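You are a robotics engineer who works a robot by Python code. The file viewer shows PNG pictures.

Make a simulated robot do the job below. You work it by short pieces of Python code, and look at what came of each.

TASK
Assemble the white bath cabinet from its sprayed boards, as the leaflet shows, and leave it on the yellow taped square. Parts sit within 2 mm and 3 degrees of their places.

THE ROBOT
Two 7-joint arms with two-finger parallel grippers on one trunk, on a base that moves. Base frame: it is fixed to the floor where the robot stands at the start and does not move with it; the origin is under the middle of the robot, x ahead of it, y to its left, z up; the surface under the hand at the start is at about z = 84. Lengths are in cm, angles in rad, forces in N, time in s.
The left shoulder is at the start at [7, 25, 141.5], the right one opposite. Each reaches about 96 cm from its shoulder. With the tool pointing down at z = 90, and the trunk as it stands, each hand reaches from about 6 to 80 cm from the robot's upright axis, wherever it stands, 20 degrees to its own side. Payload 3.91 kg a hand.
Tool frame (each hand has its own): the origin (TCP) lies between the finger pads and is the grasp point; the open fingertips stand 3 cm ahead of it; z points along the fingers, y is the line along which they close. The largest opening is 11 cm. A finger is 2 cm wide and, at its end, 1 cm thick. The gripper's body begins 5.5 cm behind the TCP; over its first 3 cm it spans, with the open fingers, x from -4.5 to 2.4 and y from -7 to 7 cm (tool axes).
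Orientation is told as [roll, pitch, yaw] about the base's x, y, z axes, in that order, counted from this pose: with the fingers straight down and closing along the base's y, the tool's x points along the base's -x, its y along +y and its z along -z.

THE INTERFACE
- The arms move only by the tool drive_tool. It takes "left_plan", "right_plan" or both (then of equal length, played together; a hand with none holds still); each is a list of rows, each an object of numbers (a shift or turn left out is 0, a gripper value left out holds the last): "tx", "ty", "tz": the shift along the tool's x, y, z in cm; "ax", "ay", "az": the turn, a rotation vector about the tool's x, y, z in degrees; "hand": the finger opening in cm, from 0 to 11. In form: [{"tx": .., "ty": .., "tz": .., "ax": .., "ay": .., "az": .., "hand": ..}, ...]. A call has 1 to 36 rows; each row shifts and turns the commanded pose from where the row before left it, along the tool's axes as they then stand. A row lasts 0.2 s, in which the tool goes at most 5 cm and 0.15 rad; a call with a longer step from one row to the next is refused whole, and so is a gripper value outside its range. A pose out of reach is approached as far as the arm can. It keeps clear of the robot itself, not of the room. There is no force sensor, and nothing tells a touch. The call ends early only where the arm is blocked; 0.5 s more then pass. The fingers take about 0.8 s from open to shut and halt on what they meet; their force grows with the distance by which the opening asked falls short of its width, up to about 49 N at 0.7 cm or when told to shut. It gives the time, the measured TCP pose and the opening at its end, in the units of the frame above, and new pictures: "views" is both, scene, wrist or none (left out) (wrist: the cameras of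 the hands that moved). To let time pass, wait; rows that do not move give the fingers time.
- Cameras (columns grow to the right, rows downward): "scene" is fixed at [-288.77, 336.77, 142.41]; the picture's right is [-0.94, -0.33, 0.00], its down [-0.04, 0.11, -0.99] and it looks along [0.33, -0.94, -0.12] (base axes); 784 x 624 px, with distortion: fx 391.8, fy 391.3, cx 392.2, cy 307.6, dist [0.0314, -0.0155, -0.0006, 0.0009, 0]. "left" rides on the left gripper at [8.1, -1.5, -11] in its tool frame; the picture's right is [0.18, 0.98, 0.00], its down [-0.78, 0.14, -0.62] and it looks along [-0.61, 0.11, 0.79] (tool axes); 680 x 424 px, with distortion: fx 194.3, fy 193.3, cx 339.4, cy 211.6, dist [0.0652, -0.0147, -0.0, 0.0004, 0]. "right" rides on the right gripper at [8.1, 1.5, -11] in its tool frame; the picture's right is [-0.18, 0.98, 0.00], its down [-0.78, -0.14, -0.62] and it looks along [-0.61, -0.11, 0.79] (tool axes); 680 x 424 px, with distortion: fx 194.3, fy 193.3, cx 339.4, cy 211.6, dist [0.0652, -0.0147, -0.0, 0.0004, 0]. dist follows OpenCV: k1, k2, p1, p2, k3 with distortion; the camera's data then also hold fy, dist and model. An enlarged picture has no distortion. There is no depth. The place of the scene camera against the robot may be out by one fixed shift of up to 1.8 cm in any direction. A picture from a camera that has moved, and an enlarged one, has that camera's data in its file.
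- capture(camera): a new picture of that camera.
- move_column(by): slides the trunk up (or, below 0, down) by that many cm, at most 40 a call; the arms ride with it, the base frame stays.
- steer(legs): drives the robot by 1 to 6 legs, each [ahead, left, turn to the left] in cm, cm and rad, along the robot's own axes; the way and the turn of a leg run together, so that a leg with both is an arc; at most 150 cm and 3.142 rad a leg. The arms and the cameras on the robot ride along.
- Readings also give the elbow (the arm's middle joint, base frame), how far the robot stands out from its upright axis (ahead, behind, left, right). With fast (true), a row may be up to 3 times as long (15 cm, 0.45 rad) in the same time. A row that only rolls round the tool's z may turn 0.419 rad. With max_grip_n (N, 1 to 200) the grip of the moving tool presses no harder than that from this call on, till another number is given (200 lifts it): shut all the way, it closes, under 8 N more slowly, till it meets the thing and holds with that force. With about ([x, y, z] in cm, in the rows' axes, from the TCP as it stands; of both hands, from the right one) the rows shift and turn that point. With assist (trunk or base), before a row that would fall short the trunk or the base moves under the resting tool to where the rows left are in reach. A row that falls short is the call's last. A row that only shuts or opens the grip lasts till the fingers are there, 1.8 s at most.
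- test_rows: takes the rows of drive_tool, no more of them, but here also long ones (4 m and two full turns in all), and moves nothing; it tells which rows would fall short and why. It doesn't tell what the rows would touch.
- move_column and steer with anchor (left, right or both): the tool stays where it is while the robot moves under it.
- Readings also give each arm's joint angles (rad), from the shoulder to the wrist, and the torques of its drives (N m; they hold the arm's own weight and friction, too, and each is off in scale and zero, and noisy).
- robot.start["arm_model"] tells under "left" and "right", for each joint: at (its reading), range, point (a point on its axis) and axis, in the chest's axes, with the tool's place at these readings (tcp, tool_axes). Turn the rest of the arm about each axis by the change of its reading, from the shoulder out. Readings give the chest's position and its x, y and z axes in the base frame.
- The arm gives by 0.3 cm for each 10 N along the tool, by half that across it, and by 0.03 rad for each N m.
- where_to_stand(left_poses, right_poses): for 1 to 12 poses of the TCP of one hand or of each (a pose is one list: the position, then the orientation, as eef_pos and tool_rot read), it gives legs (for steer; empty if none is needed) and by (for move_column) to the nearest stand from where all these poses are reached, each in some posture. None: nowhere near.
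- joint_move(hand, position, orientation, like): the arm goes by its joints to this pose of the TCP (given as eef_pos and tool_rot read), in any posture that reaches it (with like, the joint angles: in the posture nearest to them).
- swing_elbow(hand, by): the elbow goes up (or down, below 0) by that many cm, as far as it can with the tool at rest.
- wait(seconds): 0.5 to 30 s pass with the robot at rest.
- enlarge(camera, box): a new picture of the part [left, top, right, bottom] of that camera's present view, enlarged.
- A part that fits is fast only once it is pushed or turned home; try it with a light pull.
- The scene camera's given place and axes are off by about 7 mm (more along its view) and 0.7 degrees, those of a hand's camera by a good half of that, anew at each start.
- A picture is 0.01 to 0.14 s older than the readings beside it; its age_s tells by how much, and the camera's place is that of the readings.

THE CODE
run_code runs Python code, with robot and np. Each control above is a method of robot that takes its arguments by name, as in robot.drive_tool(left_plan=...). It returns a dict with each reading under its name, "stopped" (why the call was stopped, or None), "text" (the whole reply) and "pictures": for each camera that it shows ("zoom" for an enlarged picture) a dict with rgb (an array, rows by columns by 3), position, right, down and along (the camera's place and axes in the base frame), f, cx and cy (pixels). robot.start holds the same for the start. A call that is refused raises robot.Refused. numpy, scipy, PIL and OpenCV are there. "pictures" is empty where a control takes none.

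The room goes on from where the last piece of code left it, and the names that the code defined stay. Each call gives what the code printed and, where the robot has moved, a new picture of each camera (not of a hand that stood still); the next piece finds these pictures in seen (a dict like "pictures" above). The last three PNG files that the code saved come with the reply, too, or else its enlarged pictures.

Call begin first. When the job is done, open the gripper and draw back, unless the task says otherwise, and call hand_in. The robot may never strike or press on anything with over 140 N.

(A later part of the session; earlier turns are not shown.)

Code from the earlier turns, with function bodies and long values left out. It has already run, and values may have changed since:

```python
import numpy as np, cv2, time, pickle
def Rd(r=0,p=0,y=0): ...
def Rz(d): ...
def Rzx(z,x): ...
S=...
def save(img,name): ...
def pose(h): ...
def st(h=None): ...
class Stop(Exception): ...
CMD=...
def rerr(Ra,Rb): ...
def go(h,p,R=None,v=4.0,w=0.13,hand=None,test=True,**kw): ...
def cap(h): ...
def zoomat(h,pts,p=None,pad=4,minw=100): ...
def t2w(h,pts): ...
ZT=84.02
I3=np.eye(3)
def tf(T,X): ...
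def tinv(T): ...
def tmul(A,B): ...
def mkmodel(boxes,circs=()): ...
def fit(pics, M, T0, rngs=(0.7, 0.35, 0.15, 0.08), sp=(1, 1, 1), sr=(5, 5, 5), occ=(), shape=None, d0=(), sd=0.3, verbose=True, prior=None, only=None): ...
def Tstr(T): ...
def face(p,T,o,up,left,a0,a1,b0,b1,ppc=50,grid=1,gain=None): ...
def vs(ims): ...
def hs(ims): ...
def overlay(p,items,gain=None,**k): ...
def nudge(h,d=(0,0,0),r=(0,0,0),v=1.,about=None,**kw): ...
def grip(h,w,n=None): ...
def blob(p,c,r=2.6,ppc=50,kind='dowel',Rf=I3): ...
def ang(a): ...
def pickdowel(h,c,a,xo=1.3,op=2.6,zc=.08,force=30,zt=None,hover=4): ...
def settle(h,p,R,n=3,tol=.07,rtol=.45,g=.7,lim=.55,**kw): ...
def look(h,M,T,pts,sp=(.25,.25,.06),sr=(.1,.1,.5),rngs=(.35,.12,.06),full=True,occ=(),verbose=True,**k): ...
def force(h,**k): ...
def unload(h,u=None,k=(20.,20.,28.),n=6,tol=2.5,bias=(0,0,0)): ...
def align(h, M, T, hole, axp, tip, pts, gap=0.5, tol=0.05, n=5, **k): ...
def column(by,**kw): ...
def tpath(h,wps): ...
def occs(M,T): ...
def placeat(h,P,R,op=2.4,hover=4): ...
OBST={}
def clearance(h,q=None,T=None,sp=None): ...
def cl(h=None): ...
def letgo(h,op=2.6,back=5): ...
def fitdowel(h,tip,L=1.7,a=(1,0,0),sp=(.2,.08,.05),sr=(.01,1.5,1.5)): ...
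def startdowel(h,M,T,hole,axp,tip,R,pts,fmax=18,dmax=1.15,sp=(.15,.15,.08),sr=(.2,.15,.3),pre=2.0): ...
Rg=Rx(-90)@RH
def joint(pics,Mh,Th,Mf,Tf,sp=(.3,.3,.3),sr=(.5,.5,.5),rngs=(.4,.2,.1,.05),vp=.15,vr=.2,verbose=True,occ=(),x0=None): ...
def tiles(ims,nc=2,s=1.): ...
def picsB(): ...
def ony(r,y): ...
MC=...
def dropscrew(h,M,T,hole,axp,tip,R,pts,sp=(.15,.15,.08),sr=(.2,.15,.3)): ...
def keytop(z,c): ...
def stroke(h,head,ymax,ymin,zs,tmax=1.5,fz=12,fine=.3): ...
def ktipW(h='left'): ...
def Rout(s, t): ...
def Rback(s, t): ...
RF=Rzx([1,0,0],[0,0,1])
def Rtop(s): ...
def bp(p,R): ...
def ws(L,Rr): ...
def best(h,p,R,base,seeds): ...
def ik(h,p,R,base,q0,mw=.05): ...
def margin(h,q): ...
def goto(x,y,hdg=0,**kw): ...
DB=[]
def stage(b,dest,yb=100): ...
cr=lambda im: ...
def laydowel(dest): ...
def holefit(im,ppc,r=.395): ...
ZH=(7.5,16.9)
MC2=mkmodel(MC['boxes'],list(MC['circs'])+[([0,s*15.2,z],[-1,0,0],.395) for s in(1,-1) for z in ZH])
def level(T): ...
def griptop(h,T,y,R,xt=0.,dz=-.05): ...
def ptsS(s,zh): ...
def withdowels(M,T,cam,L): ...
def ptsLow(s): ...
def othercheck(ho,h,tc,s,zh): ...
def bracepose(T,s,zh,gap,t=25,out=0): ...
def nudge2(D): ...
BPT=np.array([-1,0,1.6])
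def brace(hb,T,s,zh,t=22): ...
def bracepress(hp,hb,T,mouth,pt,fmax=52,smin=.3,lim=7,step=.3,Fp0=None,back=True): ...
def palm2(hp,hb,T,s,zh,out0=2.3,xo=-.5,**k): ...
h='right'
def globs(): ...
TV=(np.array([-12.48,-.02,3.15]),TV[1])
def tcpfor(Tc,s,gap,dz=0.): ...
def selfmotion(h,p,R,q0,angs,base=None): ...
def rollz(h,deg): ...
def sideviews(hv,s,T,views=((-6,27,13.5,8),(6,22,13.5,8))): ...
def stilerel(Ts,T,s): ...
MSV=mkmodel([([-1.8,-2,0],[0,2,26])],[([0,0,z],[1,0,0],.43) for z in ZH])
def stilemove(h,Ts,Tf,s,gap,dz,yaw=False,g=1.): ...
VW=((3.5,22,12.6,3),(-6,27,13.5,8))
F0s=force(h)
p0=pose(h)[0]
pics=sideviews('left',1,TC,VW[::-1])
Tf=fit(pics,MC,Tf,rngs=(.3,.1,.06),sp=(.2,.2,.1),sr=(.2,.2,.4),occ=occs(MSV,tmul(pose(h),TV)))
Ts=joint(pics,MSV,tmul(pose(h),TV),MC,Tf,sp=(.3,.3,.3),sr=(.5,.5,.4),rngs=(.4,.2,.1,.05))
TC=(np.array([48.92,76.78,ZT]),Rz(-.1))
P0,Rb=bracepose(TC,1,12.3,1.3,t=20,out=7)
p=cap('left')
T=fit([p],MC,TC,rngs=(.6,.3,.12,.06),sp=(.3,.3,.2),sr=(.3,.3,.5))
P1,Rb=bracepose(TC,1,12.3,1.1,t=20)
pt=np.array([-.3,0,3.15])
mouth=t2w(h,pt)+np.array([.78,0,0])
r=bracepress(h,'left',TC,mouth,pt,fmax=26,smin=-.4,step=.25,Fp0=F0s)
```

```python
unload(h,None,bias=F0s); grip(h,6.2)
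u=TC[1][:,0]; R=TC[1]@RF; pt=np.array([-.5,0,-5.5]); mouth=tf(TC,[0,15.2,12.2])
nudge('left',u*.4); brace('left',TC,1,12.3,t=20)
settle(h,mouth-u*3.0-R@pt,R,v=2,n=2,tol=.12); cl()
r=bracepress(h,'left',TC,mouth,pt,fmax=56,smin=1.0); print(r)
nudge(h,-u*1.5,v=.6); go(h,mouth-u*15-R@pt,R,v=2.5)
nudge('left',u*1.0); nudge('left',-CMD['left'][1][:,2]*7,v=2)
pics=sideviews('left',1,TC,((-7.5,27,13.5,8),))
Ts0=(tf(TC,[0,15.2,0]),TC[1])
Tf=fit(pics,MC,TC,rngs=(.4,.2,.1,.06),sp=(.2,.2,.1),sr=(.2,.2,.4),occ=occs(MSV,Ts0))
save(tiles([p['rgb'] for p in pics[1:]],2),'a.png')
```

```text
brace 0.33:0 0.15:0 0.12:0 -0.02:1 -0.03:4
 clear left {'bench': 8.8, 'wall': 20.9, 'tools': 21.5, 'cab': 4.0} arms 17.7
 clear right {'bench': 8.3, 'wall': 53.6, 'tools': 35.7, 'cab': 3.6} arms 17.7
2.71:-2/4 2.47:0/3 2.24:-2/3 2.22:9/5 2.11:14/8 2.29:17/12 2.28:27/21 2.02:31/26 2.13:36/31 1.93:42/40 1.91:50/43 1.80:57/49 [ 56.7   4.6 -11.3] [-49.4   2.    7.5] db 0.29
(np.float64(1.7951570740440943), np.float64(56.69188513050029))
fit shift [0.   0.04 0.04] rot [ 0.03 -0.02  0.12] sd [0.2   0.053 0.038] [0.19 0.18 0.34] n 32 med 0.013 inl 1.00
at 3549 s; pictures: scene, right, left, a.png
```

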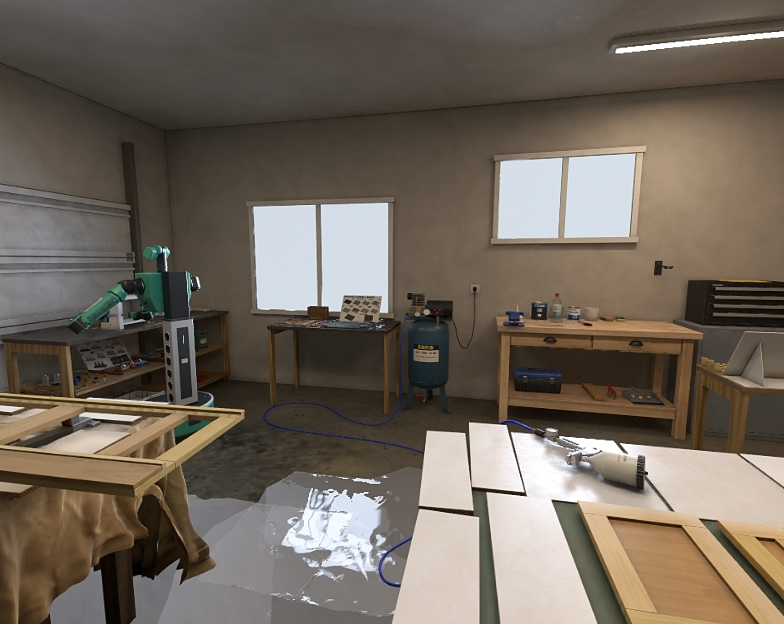

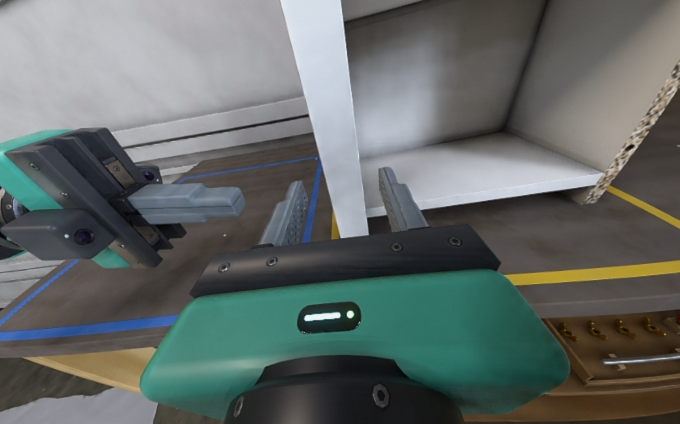

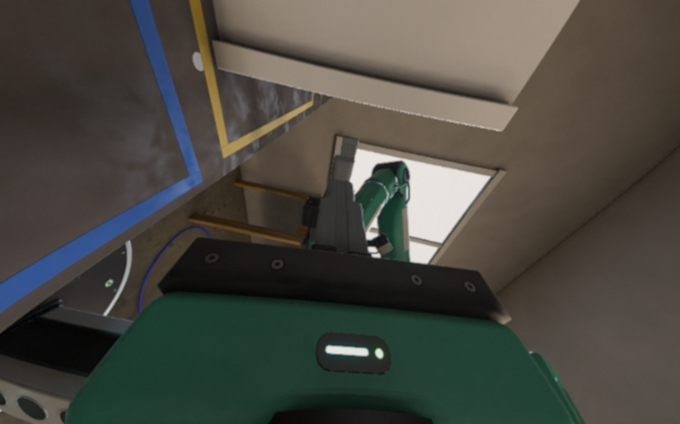

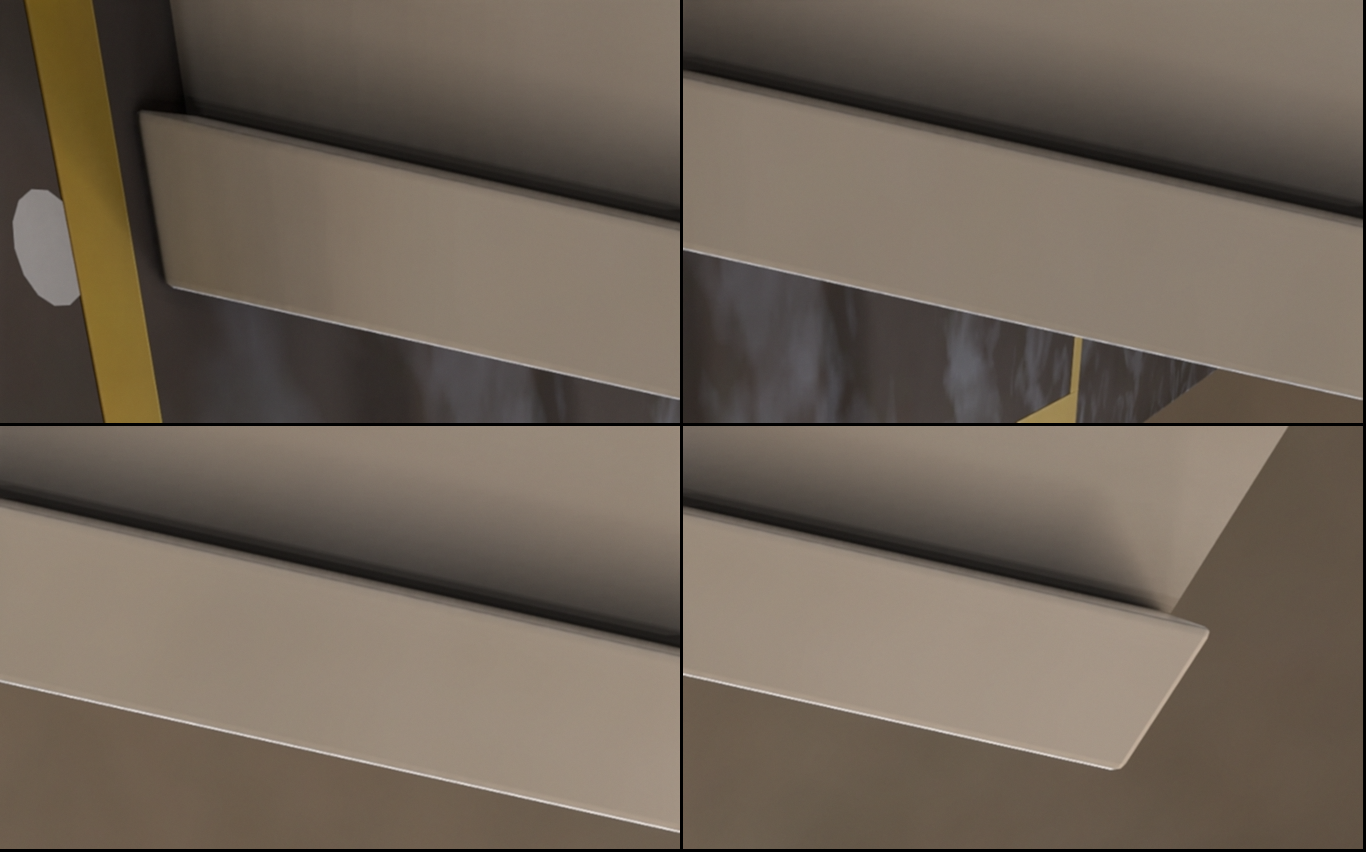

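```python
gam=lambda im,g=.45: (255*(im/255.)**g).astype(np.uint8)
go('left',tf(TC,[-8,27,30]),Rout(1,45)); go('left',tf(TC,[-7.9,15,33]),Rout(1,85)); cl()
z=zoomat('left',tf(TC,[[-2,12.5,26],[2,18,26]]))
MCL=mkmodel(MC['boxes']+[([-1.8,13.2,0],[0,17.2,26])])
T=fit([cap('left'),z],MCL,TC,rngs=(.4,.2,.1,.06),sp=(.2,.2,.1),sr=(.2,.2,.4))
save(vs([hs([gam(pics[1]['rgb']),gam(pics[2]['rgb'])]),hs([z['rgb'],face(z,T,[0,15.2,26],[1,0,0],[0,1,0],-2.1,1.3,-2.5,2.5,ppc=120,grid=.5)])]),'a.png')
```

```text
clear left {'bench': 31.5, 'wall': 46.1, 'tools': 44.0, 'cab': 14.4} arms 17.7
 clear right {'bench': 9.9, 'wall': 65.7, 'tools': 47.8, 'cab': 15.7} arms 17.7
fit shift [ 0.19  0.21 -0.07] rot [-0.22  0.14  1.1 ] sd [0.044 0.006 0.043] [0.02 0.17 0.02] n 230 med 0.007 inl 0.93
at 3553 s; pictures: scene, right, left, a.png
```

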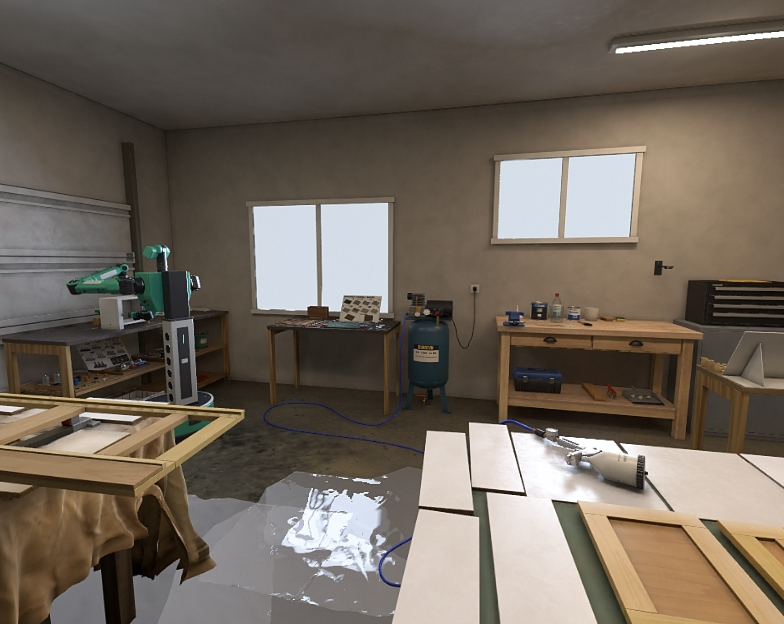

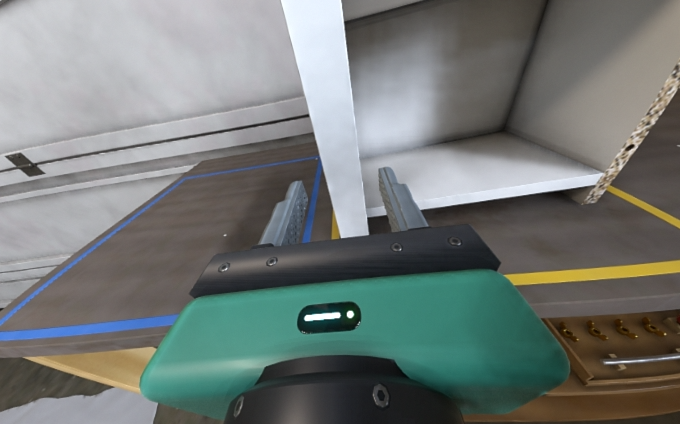

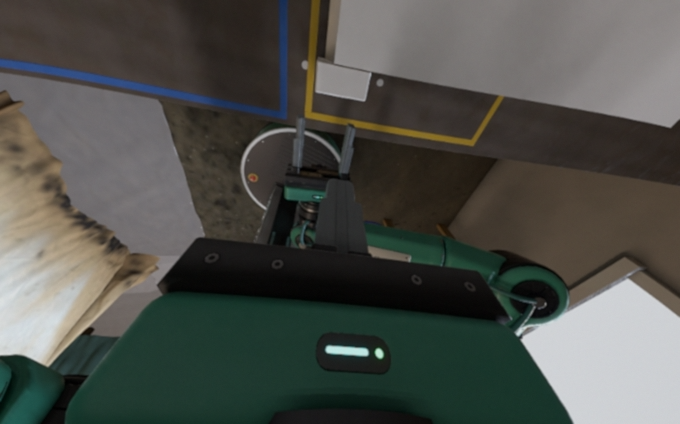

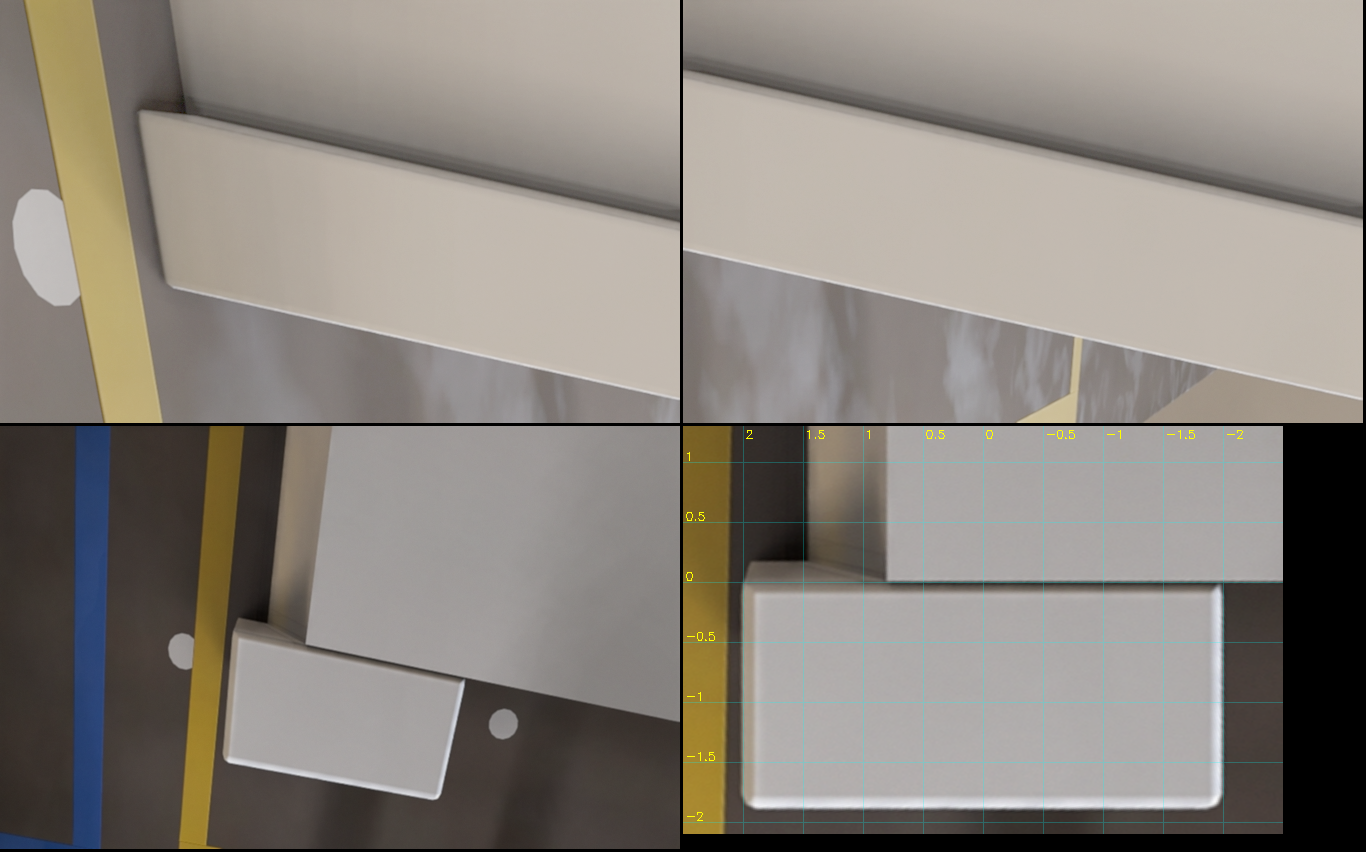

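```python
MSV=mkmodel([([-1.9,-2,0],[0,2,26])],[([0,0,z],[1,0,0],.43) for z in ZH]); MST=mkmodel([([-2,-13,0],[2,13,1.9])])
MCL=mkmodel(MC['boxes']+[([-1.9,13.2,0],[0,17.2,26])]); MC0=MC; OBST['cab']=occs(MCL,TC)
go('left',np.array([42,108,120.]),Rout(1,85)); go('left',np.array([42,112,120.]),Rd(0,0,-90)); go('left',np.array([42,114,120.]),Rd(0,0,-20)); st('left')
h='right'
go(h,np.array([36,80,102.]),Rg); go(h,np.array([35,76,110.]),Rzx([1,0,0],[0,-.7,-.7])); go(h,np.array([34,70,112.]),Rd(0,-45,-20)); go(h,np.array([32,62,112.]),Rd(0,0,-20)); cl(); st(h)
column(10); goto(-2,60,0); goto(3,44,20); cl(); st()
```

```text
left pos [ 41.85 113.99 120.17] rpy [ -0.1   0.1 -19.8] open 0.0 q [ 1.86  1.14 -1.41  2.18  1.92 -1.84  1.11] elb [ 35. 149. 128.]
chest [ -8.  100.6 123.2] head -20.2 t 3560.7 stopped None
 clear left {'bench': 37.6, 'wall': 51.3, 'tools': 54.1, 'cab': 21.2} arms 37.0
 clear right {'bench': 33.8, 'wall': 61.4, 'tools': 47.8, 'cab': 14.3} arms 37.0
right pos [ 31.86  62.02 111.85] rpy [  0.2  -0.1 -20.1] open 6.22 q [ 1.28  0.79 -0.96  2.01  1.55 -2.02  1.16] elb [  7.  39. 115.]
chest [ -8.  100.6 122.4] head -20.2 t 3570.7 stopped None
chest z 132.54 None
base [-2.063 60.054 -0.354] None
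base [-2.043 59.884  0.004] None
base [ 2.99  44.059  0.007] None
base [ 3.1   43.83   0.355] None
 clear left {'bench': 51.9, 'wall': 59.8, 'tools': 55.4, 'cab': 28.2} arms 37.0
 clear right {'bench': 34.8, 'wall': 33.8, 'tools': 34.3, 'cab': 22.3} arms 37.0
left pos [ 33.19  86.87 130.23] rpy [ 0.   0.  20.6] open 0.0 q [ 1.89  1.14 -1.43  2.18  1.94 -1.84  1.1 ] elb [  5. 109. 139.]
right pos [ 59.32  40.94 121.97] rpy [ 0.1 -0.1 20.5] open 6.22 q [ 1.29  0.79 -0.97  2.01  1.55 -2.01  1.16] elb [ 55.   7. 126.]
chest [  4.   44.2 132.5] head 20.3 t 3581.1 stopped None
at 3581 s; pictures: scene, right, left
```

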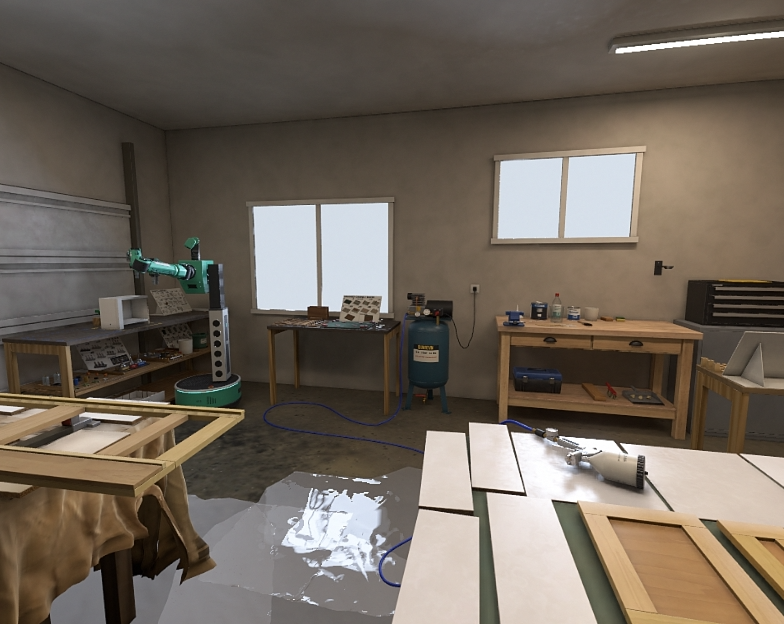

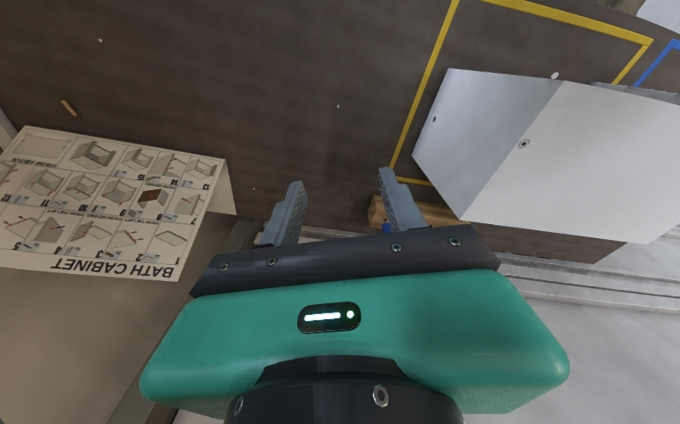

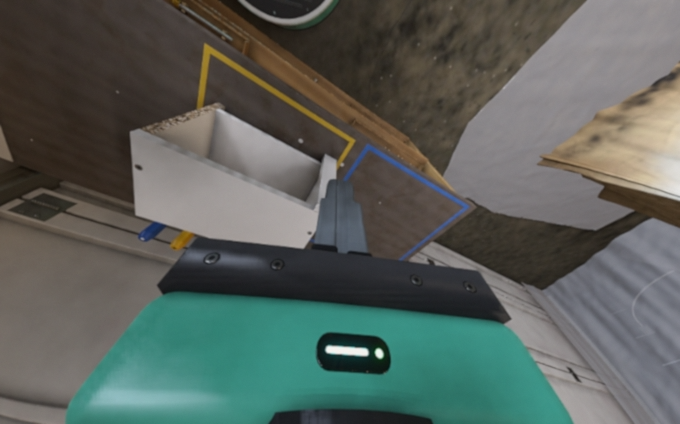

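```python
h='right'; SD=[]; ims=[]
for b,dest in((DB[2],(50,33)),(DB[0],(50,27))):
    a=b['a']*(-1 if b['a'][0]>0 else 1)
    go(h,np.array([60,0,108.]),Rd(0,0,0),hand=3); cl(h)
    go(h,b['c']+[-1,5,12],Rzx([0,0,-1],a)); cl(h)
    if clearance(h)['wall']<7.5: raise Stop('wall')
    o=pickdowel(h,b['c'],a,xo=0,force=30,zc=.05); cl(h)
    if not .5<o<.85: raise Stop('no dowel')
    go(h,CMD[h][0]+[-3,6,10]); go(h,np.array([dest[0],dest[1],99.]),Rd(0,0,0)); cl(h)
    placeat(h,np.array([dest[0],dest[1],ZT+3.05]),Rd(0,0,0),op=2.6)
    c=np.array([*dest,ZT+.4]); z=zoomat(h,[c]); bb,im=blob(z,c,r=2.6); print('lies',bb['c'].round(2),ang(bb['a'])); SD.append(bb); ims.append(im)
    go(h,np.array([dest[0],dest[1],104.]))
save(hs(ims),'a.png'); st(h)
```

```text
clear right {'bench': 29.5, 'wall': 16.3, 'tools': 55.2, 'cab': 47.0} arms 37.0
 clear right {'bench': 17.9, 'wall': 18.5, 'tools': 60.7, 'cab': 47.1} arms 37.0
dowel [ 71.448 -16.322  84.42 ] -161.4 L 3.29 D 0.73 | in tool [-0.107 -0.268  2.569] [1.    0.006 0.   ] z 86.99
opening 0.64
 clear right {'bench': 10.2, 'wall': 15.4, 'tools': 64.4, 'cab': 47.1} arms 37.0
 clear right {'bench': 20.4, 'wall': 28.8, 'tools': 33.9, 'cab': 20.7} arms 37.0
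lies [50.12 32.98 84.42] 179.7643778331632
 clear right {'bench': 29.5, 'wall': 16.4, 'tools': 55.3, 'cab': 46.8} arms 37.0
 clear right {'bench': 17.8, 'wall': 10.5, 'tools': 71.6, 'cab': 46.8} arms 37.0
dowel [ 57.885 -24.41   84.42 ] -118.6 L 3.27 D 0.75 | in tool [-0.043 -0.168  2.7  ] [ 1.    -0.005  0.   ] z 87.12
opening 0.59
 clear right {'bench': 10.0, 'wall': 5.4, 'tools': 71.6, 'cab': 46.8} arms 37.0
 clear right {'bench': 20.6, 'wall': 23.7, 'tools': 37.6, 'cab': 26.9} arms 37.0
lies [49.77 27.09 84.42] 179.48826841079656
right pos [ 49.97  27.12 103.9 ] rpy [ 0.2  0.  -0.1] open 2.61 q [ 1.11  1.32 -1.4   2.38  1.29 -1.46  1.42] elb [ 42.  -9. 127.]
chest [  3.7  44.2 132.4] head 20.3 t 3630.5 stopped None
at 3630 s; pictures: scene, right, a.png
```

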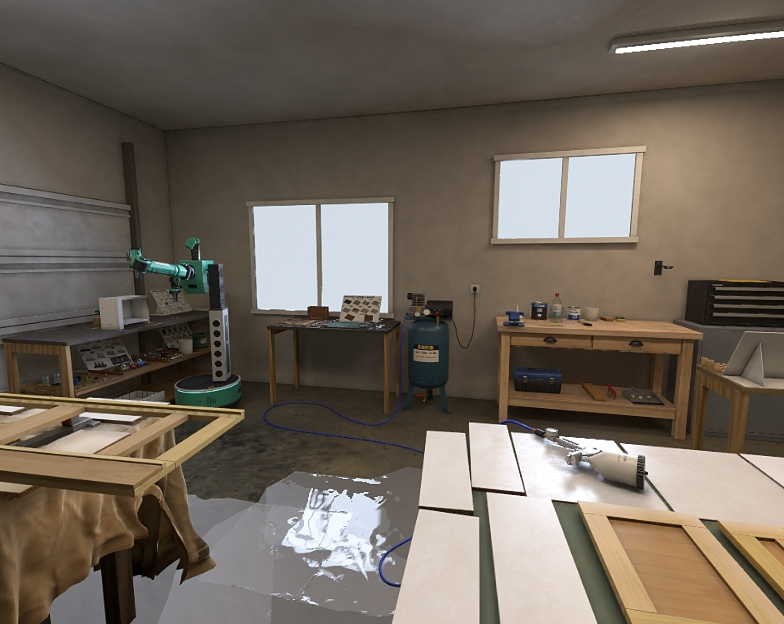

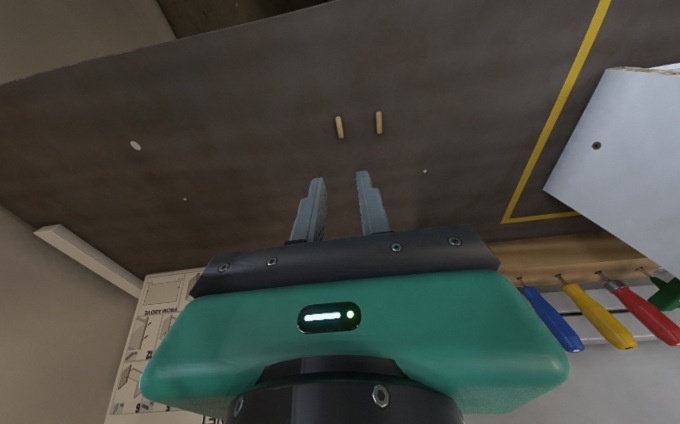

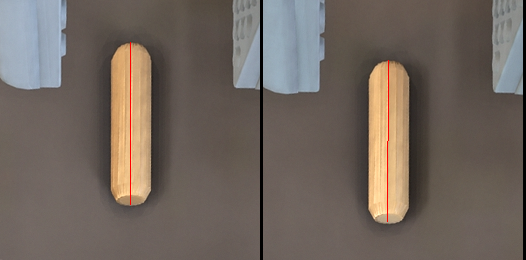

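```python
go(h,np.array([54,24,116.]))
goto(-9,52.6,20); column(-10); cl(); st()
hl='left'; RT=Rtop(-1)
wp=[(np.array([32,91.6,112.]),Rd(0,0,20)),(np.array([34,83.6,112.]),Rd(0,-45,20)),(np.array([35,77.6,110.]),Rzx([1,0,0],[0,.7,-.7])),(np.array([38,70,106.]),RT)]
t=tpath(hl,wp); print(t)
if t.startswith('every'):
    for p,RR in wp: go(hl,p,RR,hand=4.5); cl(hl)
    go(hl,tf(TC,[-9,-15,14]),RT); st(hl); cl()
    p=cap(hl); zs=[zoomat(hl,tf(TC,[[0,-15.2,zc-2.6],[0,-15.2,zc+2.6]])) for zc in(2,7.5,16.9,24.4)]
    T=fit([p]+zs,MC2,TC,rngs=(.6,.3,.12,.06),sp=(.3,.3,.2),sr=(.3,.3,1.5)); print(Tstr(T))
    save(hs([overlay(p,[(MC2,T)]),overlay(zs[2],[(MC2,T)])]),'a.png')
```

```text
base [-9.001 52.456  0.356] None
chest z 122.69 None
 clear left {'bench': 43.6, 'wall': 71.8, 'tools': 61.9, 'cab': 26.1} arms 37.0
 clear right {'bench': 27.5, 'wall': 30.4, 'tools': 42.2, 'cab': 21.9} arms 37.0
left pos [ 21.37  95.44 120.3 ] rpy [ 0.1 -0.1 20.6] open 0.0 q [ 1.88  1.14 -1.42  2.18  1.94 -1.84  1.1 ] elb [ -7. 118. 129.]
right pos [ 42.1   32.72 105.71] rpy [ 0.1 -0.1  0.1] open 2.61 q [ 1.27  1.39 -1.17  2.31  1.6  -1.68  1.26] elb [ 28.  -2. 121.]
chest [ -8.   52.8 122.7] head 20.4 t 3635.9 stopped None
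every row is in reach
 clear left {'bench': 33.6, 'wall': 61.4, 'tools': 48.3, 'cab': 13.0} arms 37.0
 clear left {'bench': 31.6, 'wall': 64.7, 'tools': 50.9, 'cab': 17.1} arms 36.8
 clear left {'bench': 21.4, 'wall': 70.0, 'tools': 52.3, 'cab': 19.9} arms 33.4
 clear left {'bench': 16.3, 'wall': 67.0, 'tools': 49.3, 'cab': 17.0} arms 27.7
left pos [39.78 61.88 97.97] rpy [ 90.2  -0.1 -89.9] open 4.45 q [ 1.33  0.15 -2.12  2.07 -0.47 -1.72  0.37] elb [ 24.  96. 112.]
chest [ -7.9  52.6 122.3] head 20.4 t 3645.9 stopped None
 clear left {'bench': 8.3, 'wall': 65.1, 'tools': 46.9, 'cab': 15.0} arms 21.1
 clear right {'bench': 27.3, 'wall': 30.3, 'tools': 42.2, 'cab': 21.9} arms 21.1
fit shift [0.31 0.35 0.02] rot [0.15 0.25 0.85] sd [0.021 0.013 0.006] [0.03 0.06 0.09] n 629 med 0.012 inl 0.83 
[49.18 77.02 84.08] [0.15 0.25 0.75]
at 3646 s; pictures: scene, right, left, a.png
```

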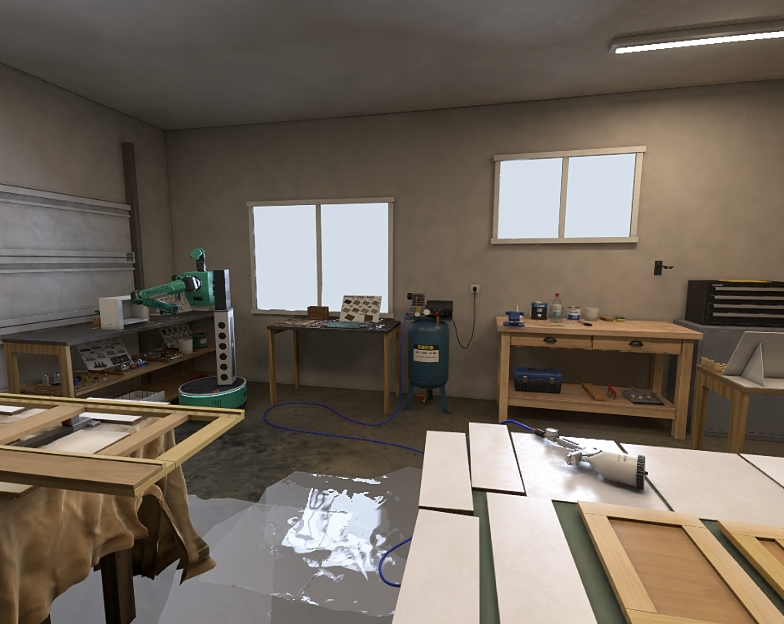

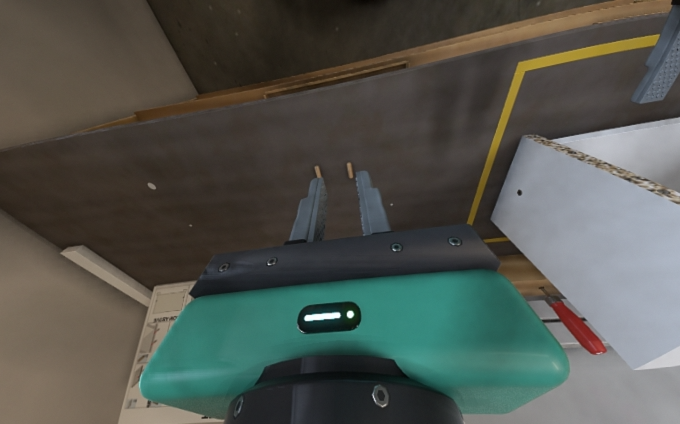

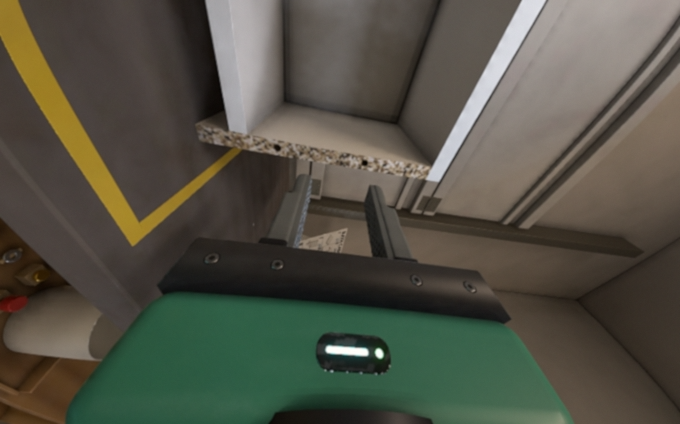

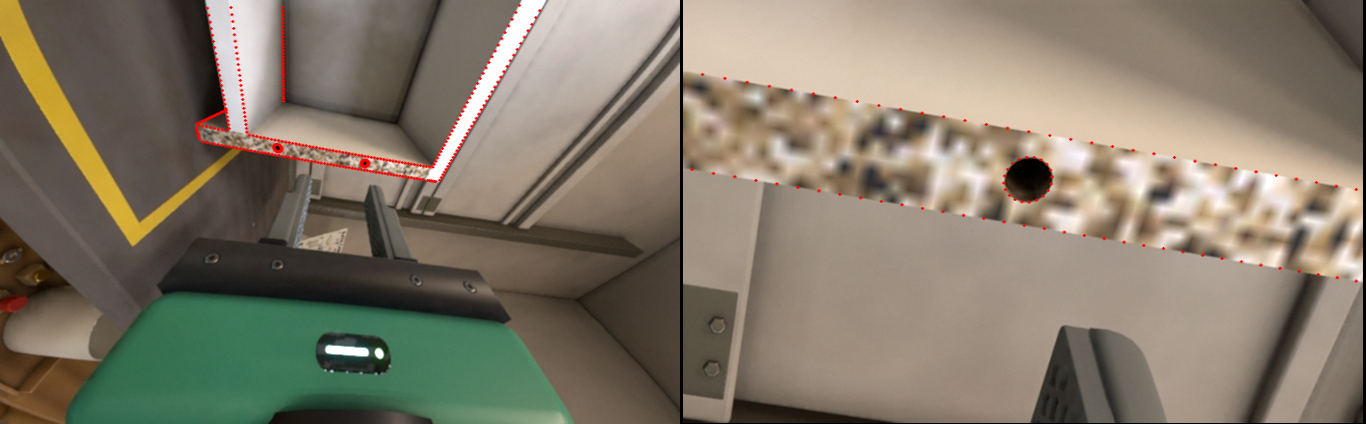

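```python
TC=level(T); OBST['cab']=occs(MCL,TC); s=-1
go(hl,tf(TC,[-5.5,-9,25.2]),TC[1]@RT)
h='right'
go(h,np.array([50,33,100.]),Rd(0,0,0))
o=pickdowel(h,SD[0]['c'],np.array([-1.,0,0]),force=200,zc=0); cl(h)
nudge(h,(0,0,10),v=3)
tipR=fitdowel(h,pickdowel.ct+[1.5,0,0]); im0=fitdowel.im
hole=[0,-15.2,16.9]; R1=TC[1]@Rout(-1,32)
P1=tf(TC,hole)-np.array([2.2,0,0])-R1@tipR
wp=[(np.array([48,37,106.]),Rd(0,0,90)),(np.array([48,39,106.]),Rout(-1,80)),(np.array([44,47,105.]),Rout(-1,50)),(P1+[0,-5,1],R1),(P1,R1)]
t=tpath(h,wp); print(t)
if not t.startswith('every'): raise Stop('reach')
for p,RR in wp: go(h,p,RR)
cl(); st(h)
TL=look(h,MC,TC,ptsS(-1,16.9),rngs=(.6,.25,.1,.06),sp=(.3,.3,.2),sr=(.3,.3,.4)); print(Tstr(TL)); pp=look.pp
go(h,tf(TL,hole)-np.array([1.,0,0])-R1@tipR,R1,v=1)
TL,gap=align(h,MC,TL,hole,[1,0,0],tipR,ptsS(-1,16.9),gap=.6,tol=.07,sp=(.2,.2,.15),sr=(.3,.3,.4),rngs=(.4,.2,.1,.06))
tc=tf(tinv(TL),tf(look.Tt,tipR)); print('tip in cabinet',tc.round(2),Tstr(TL))
im=othercheck(hl,h,tc,-1,16.9)
save(tiles([im0,overlay(look.pp[0],[(MC,TL)]),overlay(look.pp[1],[(MC,TL)]),im],2),'a.png')
```

```text
dowel [50.13  33.026 84.42 ] -179.7 L 3.20 D 0.76 | in tool [ 1.173 -0.059  2.659] [ 1.     0.001 -0.001] z 87.08
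opening 0.61
 clear right {'bench': 10.2, 'wall': 33.9, 'tools': 30.5, 'cab': 21.2} arms 27.3
dowel tip [ 2.755 -0.026  2.619] axis [ 1.    -0.009  0.006] inl 1.00
every row is in reach
 clear left {'bench': 18.3, 'wall': 61.2, 'tools': 44.2, 'cab': 11.6} arms 6.9
 clear right {'bench': 16.2, 'wall': 39.5, 'tools': 29.3, 'cab': 5.0} arms 6.9
right pos [ 44.53  59.59 102.59] rpy [ -58.     0.  -179.6] open 0.61 q [ 0.98  1.02 -1.15  2.15  1.5  -0.65 -1.85] elb [ 36.   7. 111.]
chest [ -7.8  52.8 122.5] head 20.4 t 3666.3 stopped None
fit shift [ 0.06 -0.11  0.02] rot [-0.02 -0.02  0.1 ] sd [0.066 0.052 0.042] [0.26 0.08 0.24] n 176 med 0.016 inl 0.94 
[49.24 76.9  84.04] [-0.02 -0.02  0.85]
  align lat [ 0.   -0.01  0.32] gap 0.87 sd [0.05 0.04 0.03] inl 0.96
  align lat [ 0.   -0.02 -0.  ] gap 0.62 sd [0.06 0.04 0.03] inl 0.97
tip in cabinet [ -0.62 -15.22  16.9 ] [49.17 76.89 84.08] [0.01 0.04 0.98]
fit shift [-0.08 -0.15  0.01] rot [0.08 0.02 0.22] sd [0.027 0.02  0.012] [0.07 0.1  0.12] n 419 med 0.020 inl 0.73
at 3668 s; pictures: scene, right, left, a.png
```

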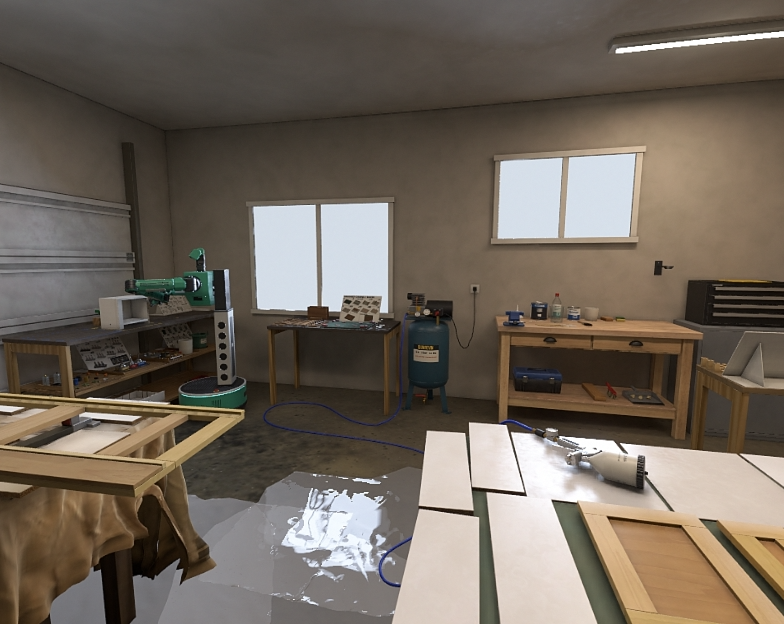

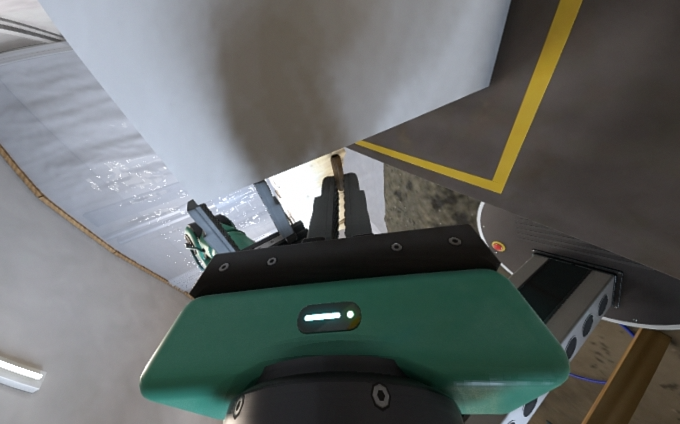

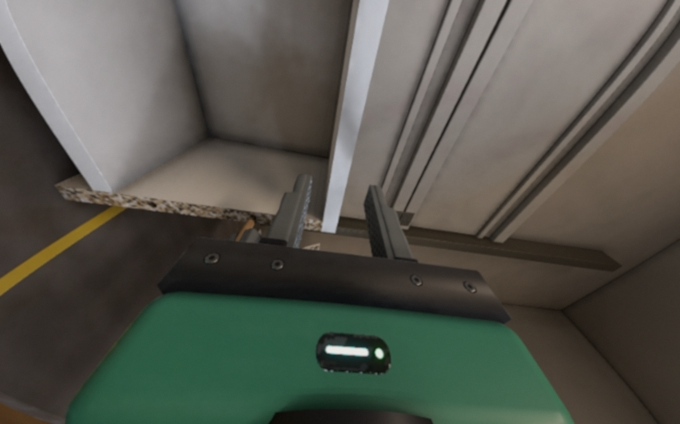

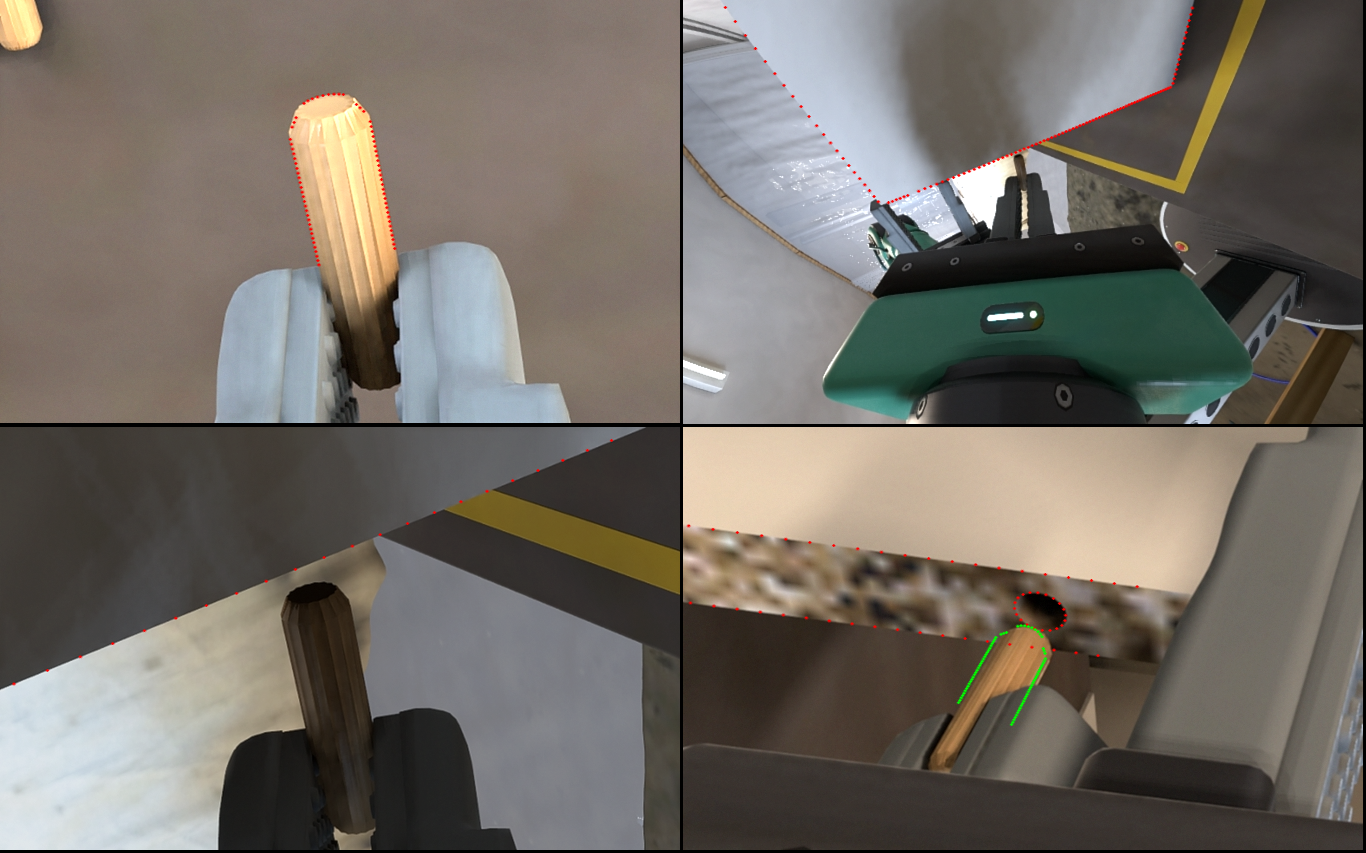

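```python
TC=level(TL); TC=(TC[0]+[-.02,-.0,0],Rz(.85))
P=tf(TC,[-.6,-9,25.14]); go(hl,P,TC[1]@RT,v=1.5); settle(hl,P,TC[1]@RT,n=2,v=1); F0l=force(hl)
print(grip(hl,0,200),F0l,force(hl)); cl()
hole=[0,-15.2,16.85]
TL=startdowel(h,MC,TL,hole,[1,0,0],tipR,R1,ptsS(-1,16.9),fmax=17,dmax=1.5,sp=(.2,.2,.15),sr=(.3,.3,.5),pre=0)
print(force('right'),force('left'),Tstr(TL))
save(overlay(look.pp[1],[(MC,TL)]),'a.png')
```

```text
1.55 [-2.   0.7  0.1] [-0.3  1.1 -3.3]
 clear left {'bench': 18.2, 'wall': 56.1, 'tools': 39.5, 'cab': 6.6} arms 5.3
 clear right {'bench': 16.0, 'wall': 39.7, 'tools': 27.8, 'cab': 4.1} arms 5.3
  align lat [ 0.   -0.04  0.06] gap 0.64 sd [0.06 0.04 0.03] inl 0.98
  align lat [ 0.    0.07 -0.05] gap 0.24 sd [0.06 0.04 0.03] inl 0.97
  align lat [ 0.   -0.   -0.01] gap 0.23 sd [0.06 0.04 0.03] inl 0.95
-0.12:-2 0.07:-1 0.23:1 0.42:4 0.34:7 0.54:7 0.73:10 0.85:12 1.03:13 1.29:14 1.16:15 1.41:17 depth 0.91 [0.   0.04 0.02] [17.2  2.6 -3.6]
[ 1.6 -0.6 -3. ] [-8.1  2.1 -2.6] [49.46 76.96 84.07] [0.06 0.03 1.85]
at 3679 s; pictures: scene, right, left, a.png
```

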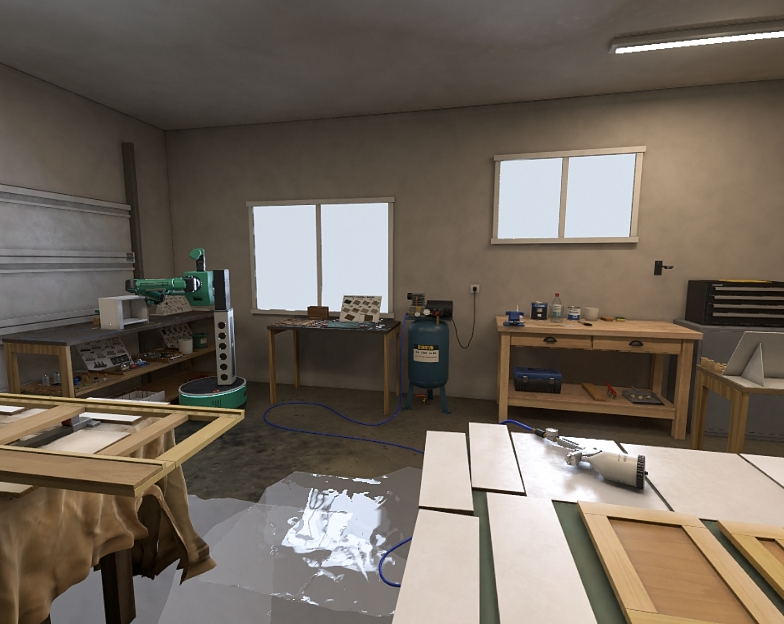

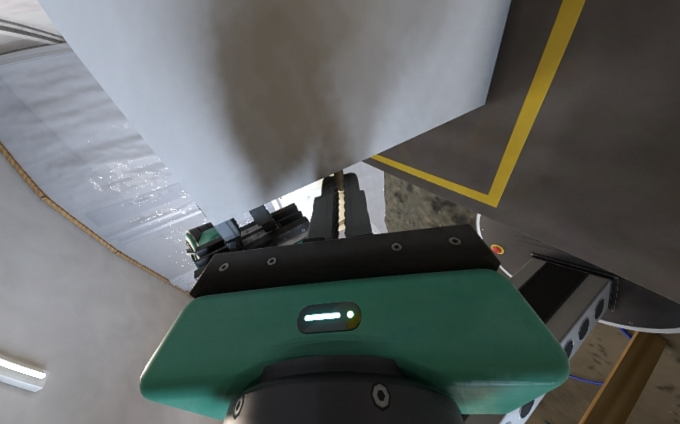

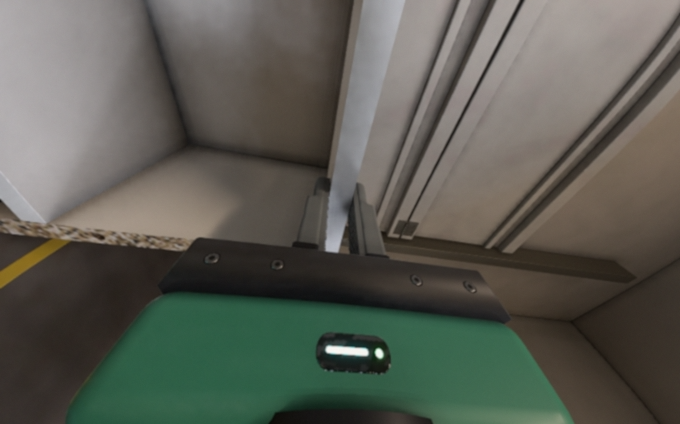

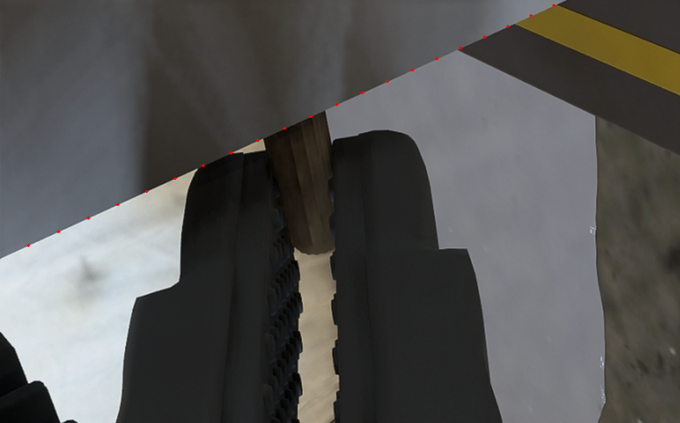

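```python
print(unload(hl,[1,0,0],bias=F0l), unload(h,None))
letgo(h,2.6,6)
TL=look(h,MC,TL,ptsS(-1,16.9),rngs=(.6,.25,.1,.06),sp=(.3,.3,.2),sr=(.3,.3,.6)); print(Tstr(TL)); TC=level(TL)
im0=face(look.pp[1],TL,[0,-15.2,16.9],[0,0,1],[-1,0,0],-1,1,-.6,2.8,ppc=120,grid=.4)
for p,RR in [(np.array([45,45,106.]),Rout(-1,55)),(np.array([48,37,106.]),Rout(-1,85)),(np.array([49,31,104.]),Rd(0,0,90)),(np.array([50,27,102.]),Rd(0,0,0))]:
    go(h,p,RR)
o=pickdowel(h,SD[1]['c'],np.array([-1.,0,0]),force=200,zc=0); cl(h)
nudge(h,(0,0,10),v=3)
tipR=fitdowel(h,pickdowel.ct+[1.5,0,0]); im1=fitdowel.im
hole=[0,-15.2,7.5]; R1=TC[1]@Rout(-1,30)
P1=tf(TC,hole)-np.array([2.2,0,0])-R1@tipR
wp=[(np.array([49,33,104.]),Rd(0,0,90)),(np.array([48,39,103.]),Rout(-1,80)),(np.array([44,45,99.]),Rout(-1,50)),(P1+[0,-5,1],R1),(P1,R1)]
t=tpath(h,wp); print(t)
if not t.startswith('every'): raise Stop('reach')
for p,RR in wp: go(h,p,RR)
cl(); st(h)
save(hs([im0,im1]),'a.png')
```

```text
[-3.9  1.8 -4.5] [ 0.3  1.  -1. ]
fit shift [-0.14 -0.05  0.08] rot [ 0.03 -0.03 -0.27] sd [0.059 0.033 0.023] [0.1  0.04 0.22] n 268 med 0.017 inl 0.91 
[49.32 76.96 84.15] [ 0.09 -0.    1.58]
dowel [49.77  27.034 84.42 ] -180.0 L 3.22 D 0.78 | in tool [ 1.313 -0.077  2.596] [ 1.    -0.009 -0.003] z 87.02
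opening 0.63
 clear right {'bench': 10.0, 'wall': 30.9, 'tools': 33.9, 'cab': 27.1} arms 30.4
dowel tip [2.913 0.038 2.558] axis [1.    0.015 0.009] inl 1.00
every row is in reach
 clear left {'bench': 18.2, 'wall': 55.8, 'tools': 39.2, 'cab': 6.3} arms 5.8
 clear right {'bench': 6.5, 'wall': 39.8, 'tools': 26.9, 'cab': 4.9} arms 5.8
right pos [44.68 59.38 93.09] rpy [ -60.     0.1 -178.8] open 0.63 q [ 0.79  0.98 -1.2   2.03  1.54 -0.5  -2.12] elb [ 34.   8. 107.]
chest [ -7.8  52.8 122.9] head 20.4 t 3708.8 stopped None
at 3709 s; pictures: scene, right, a.png
```

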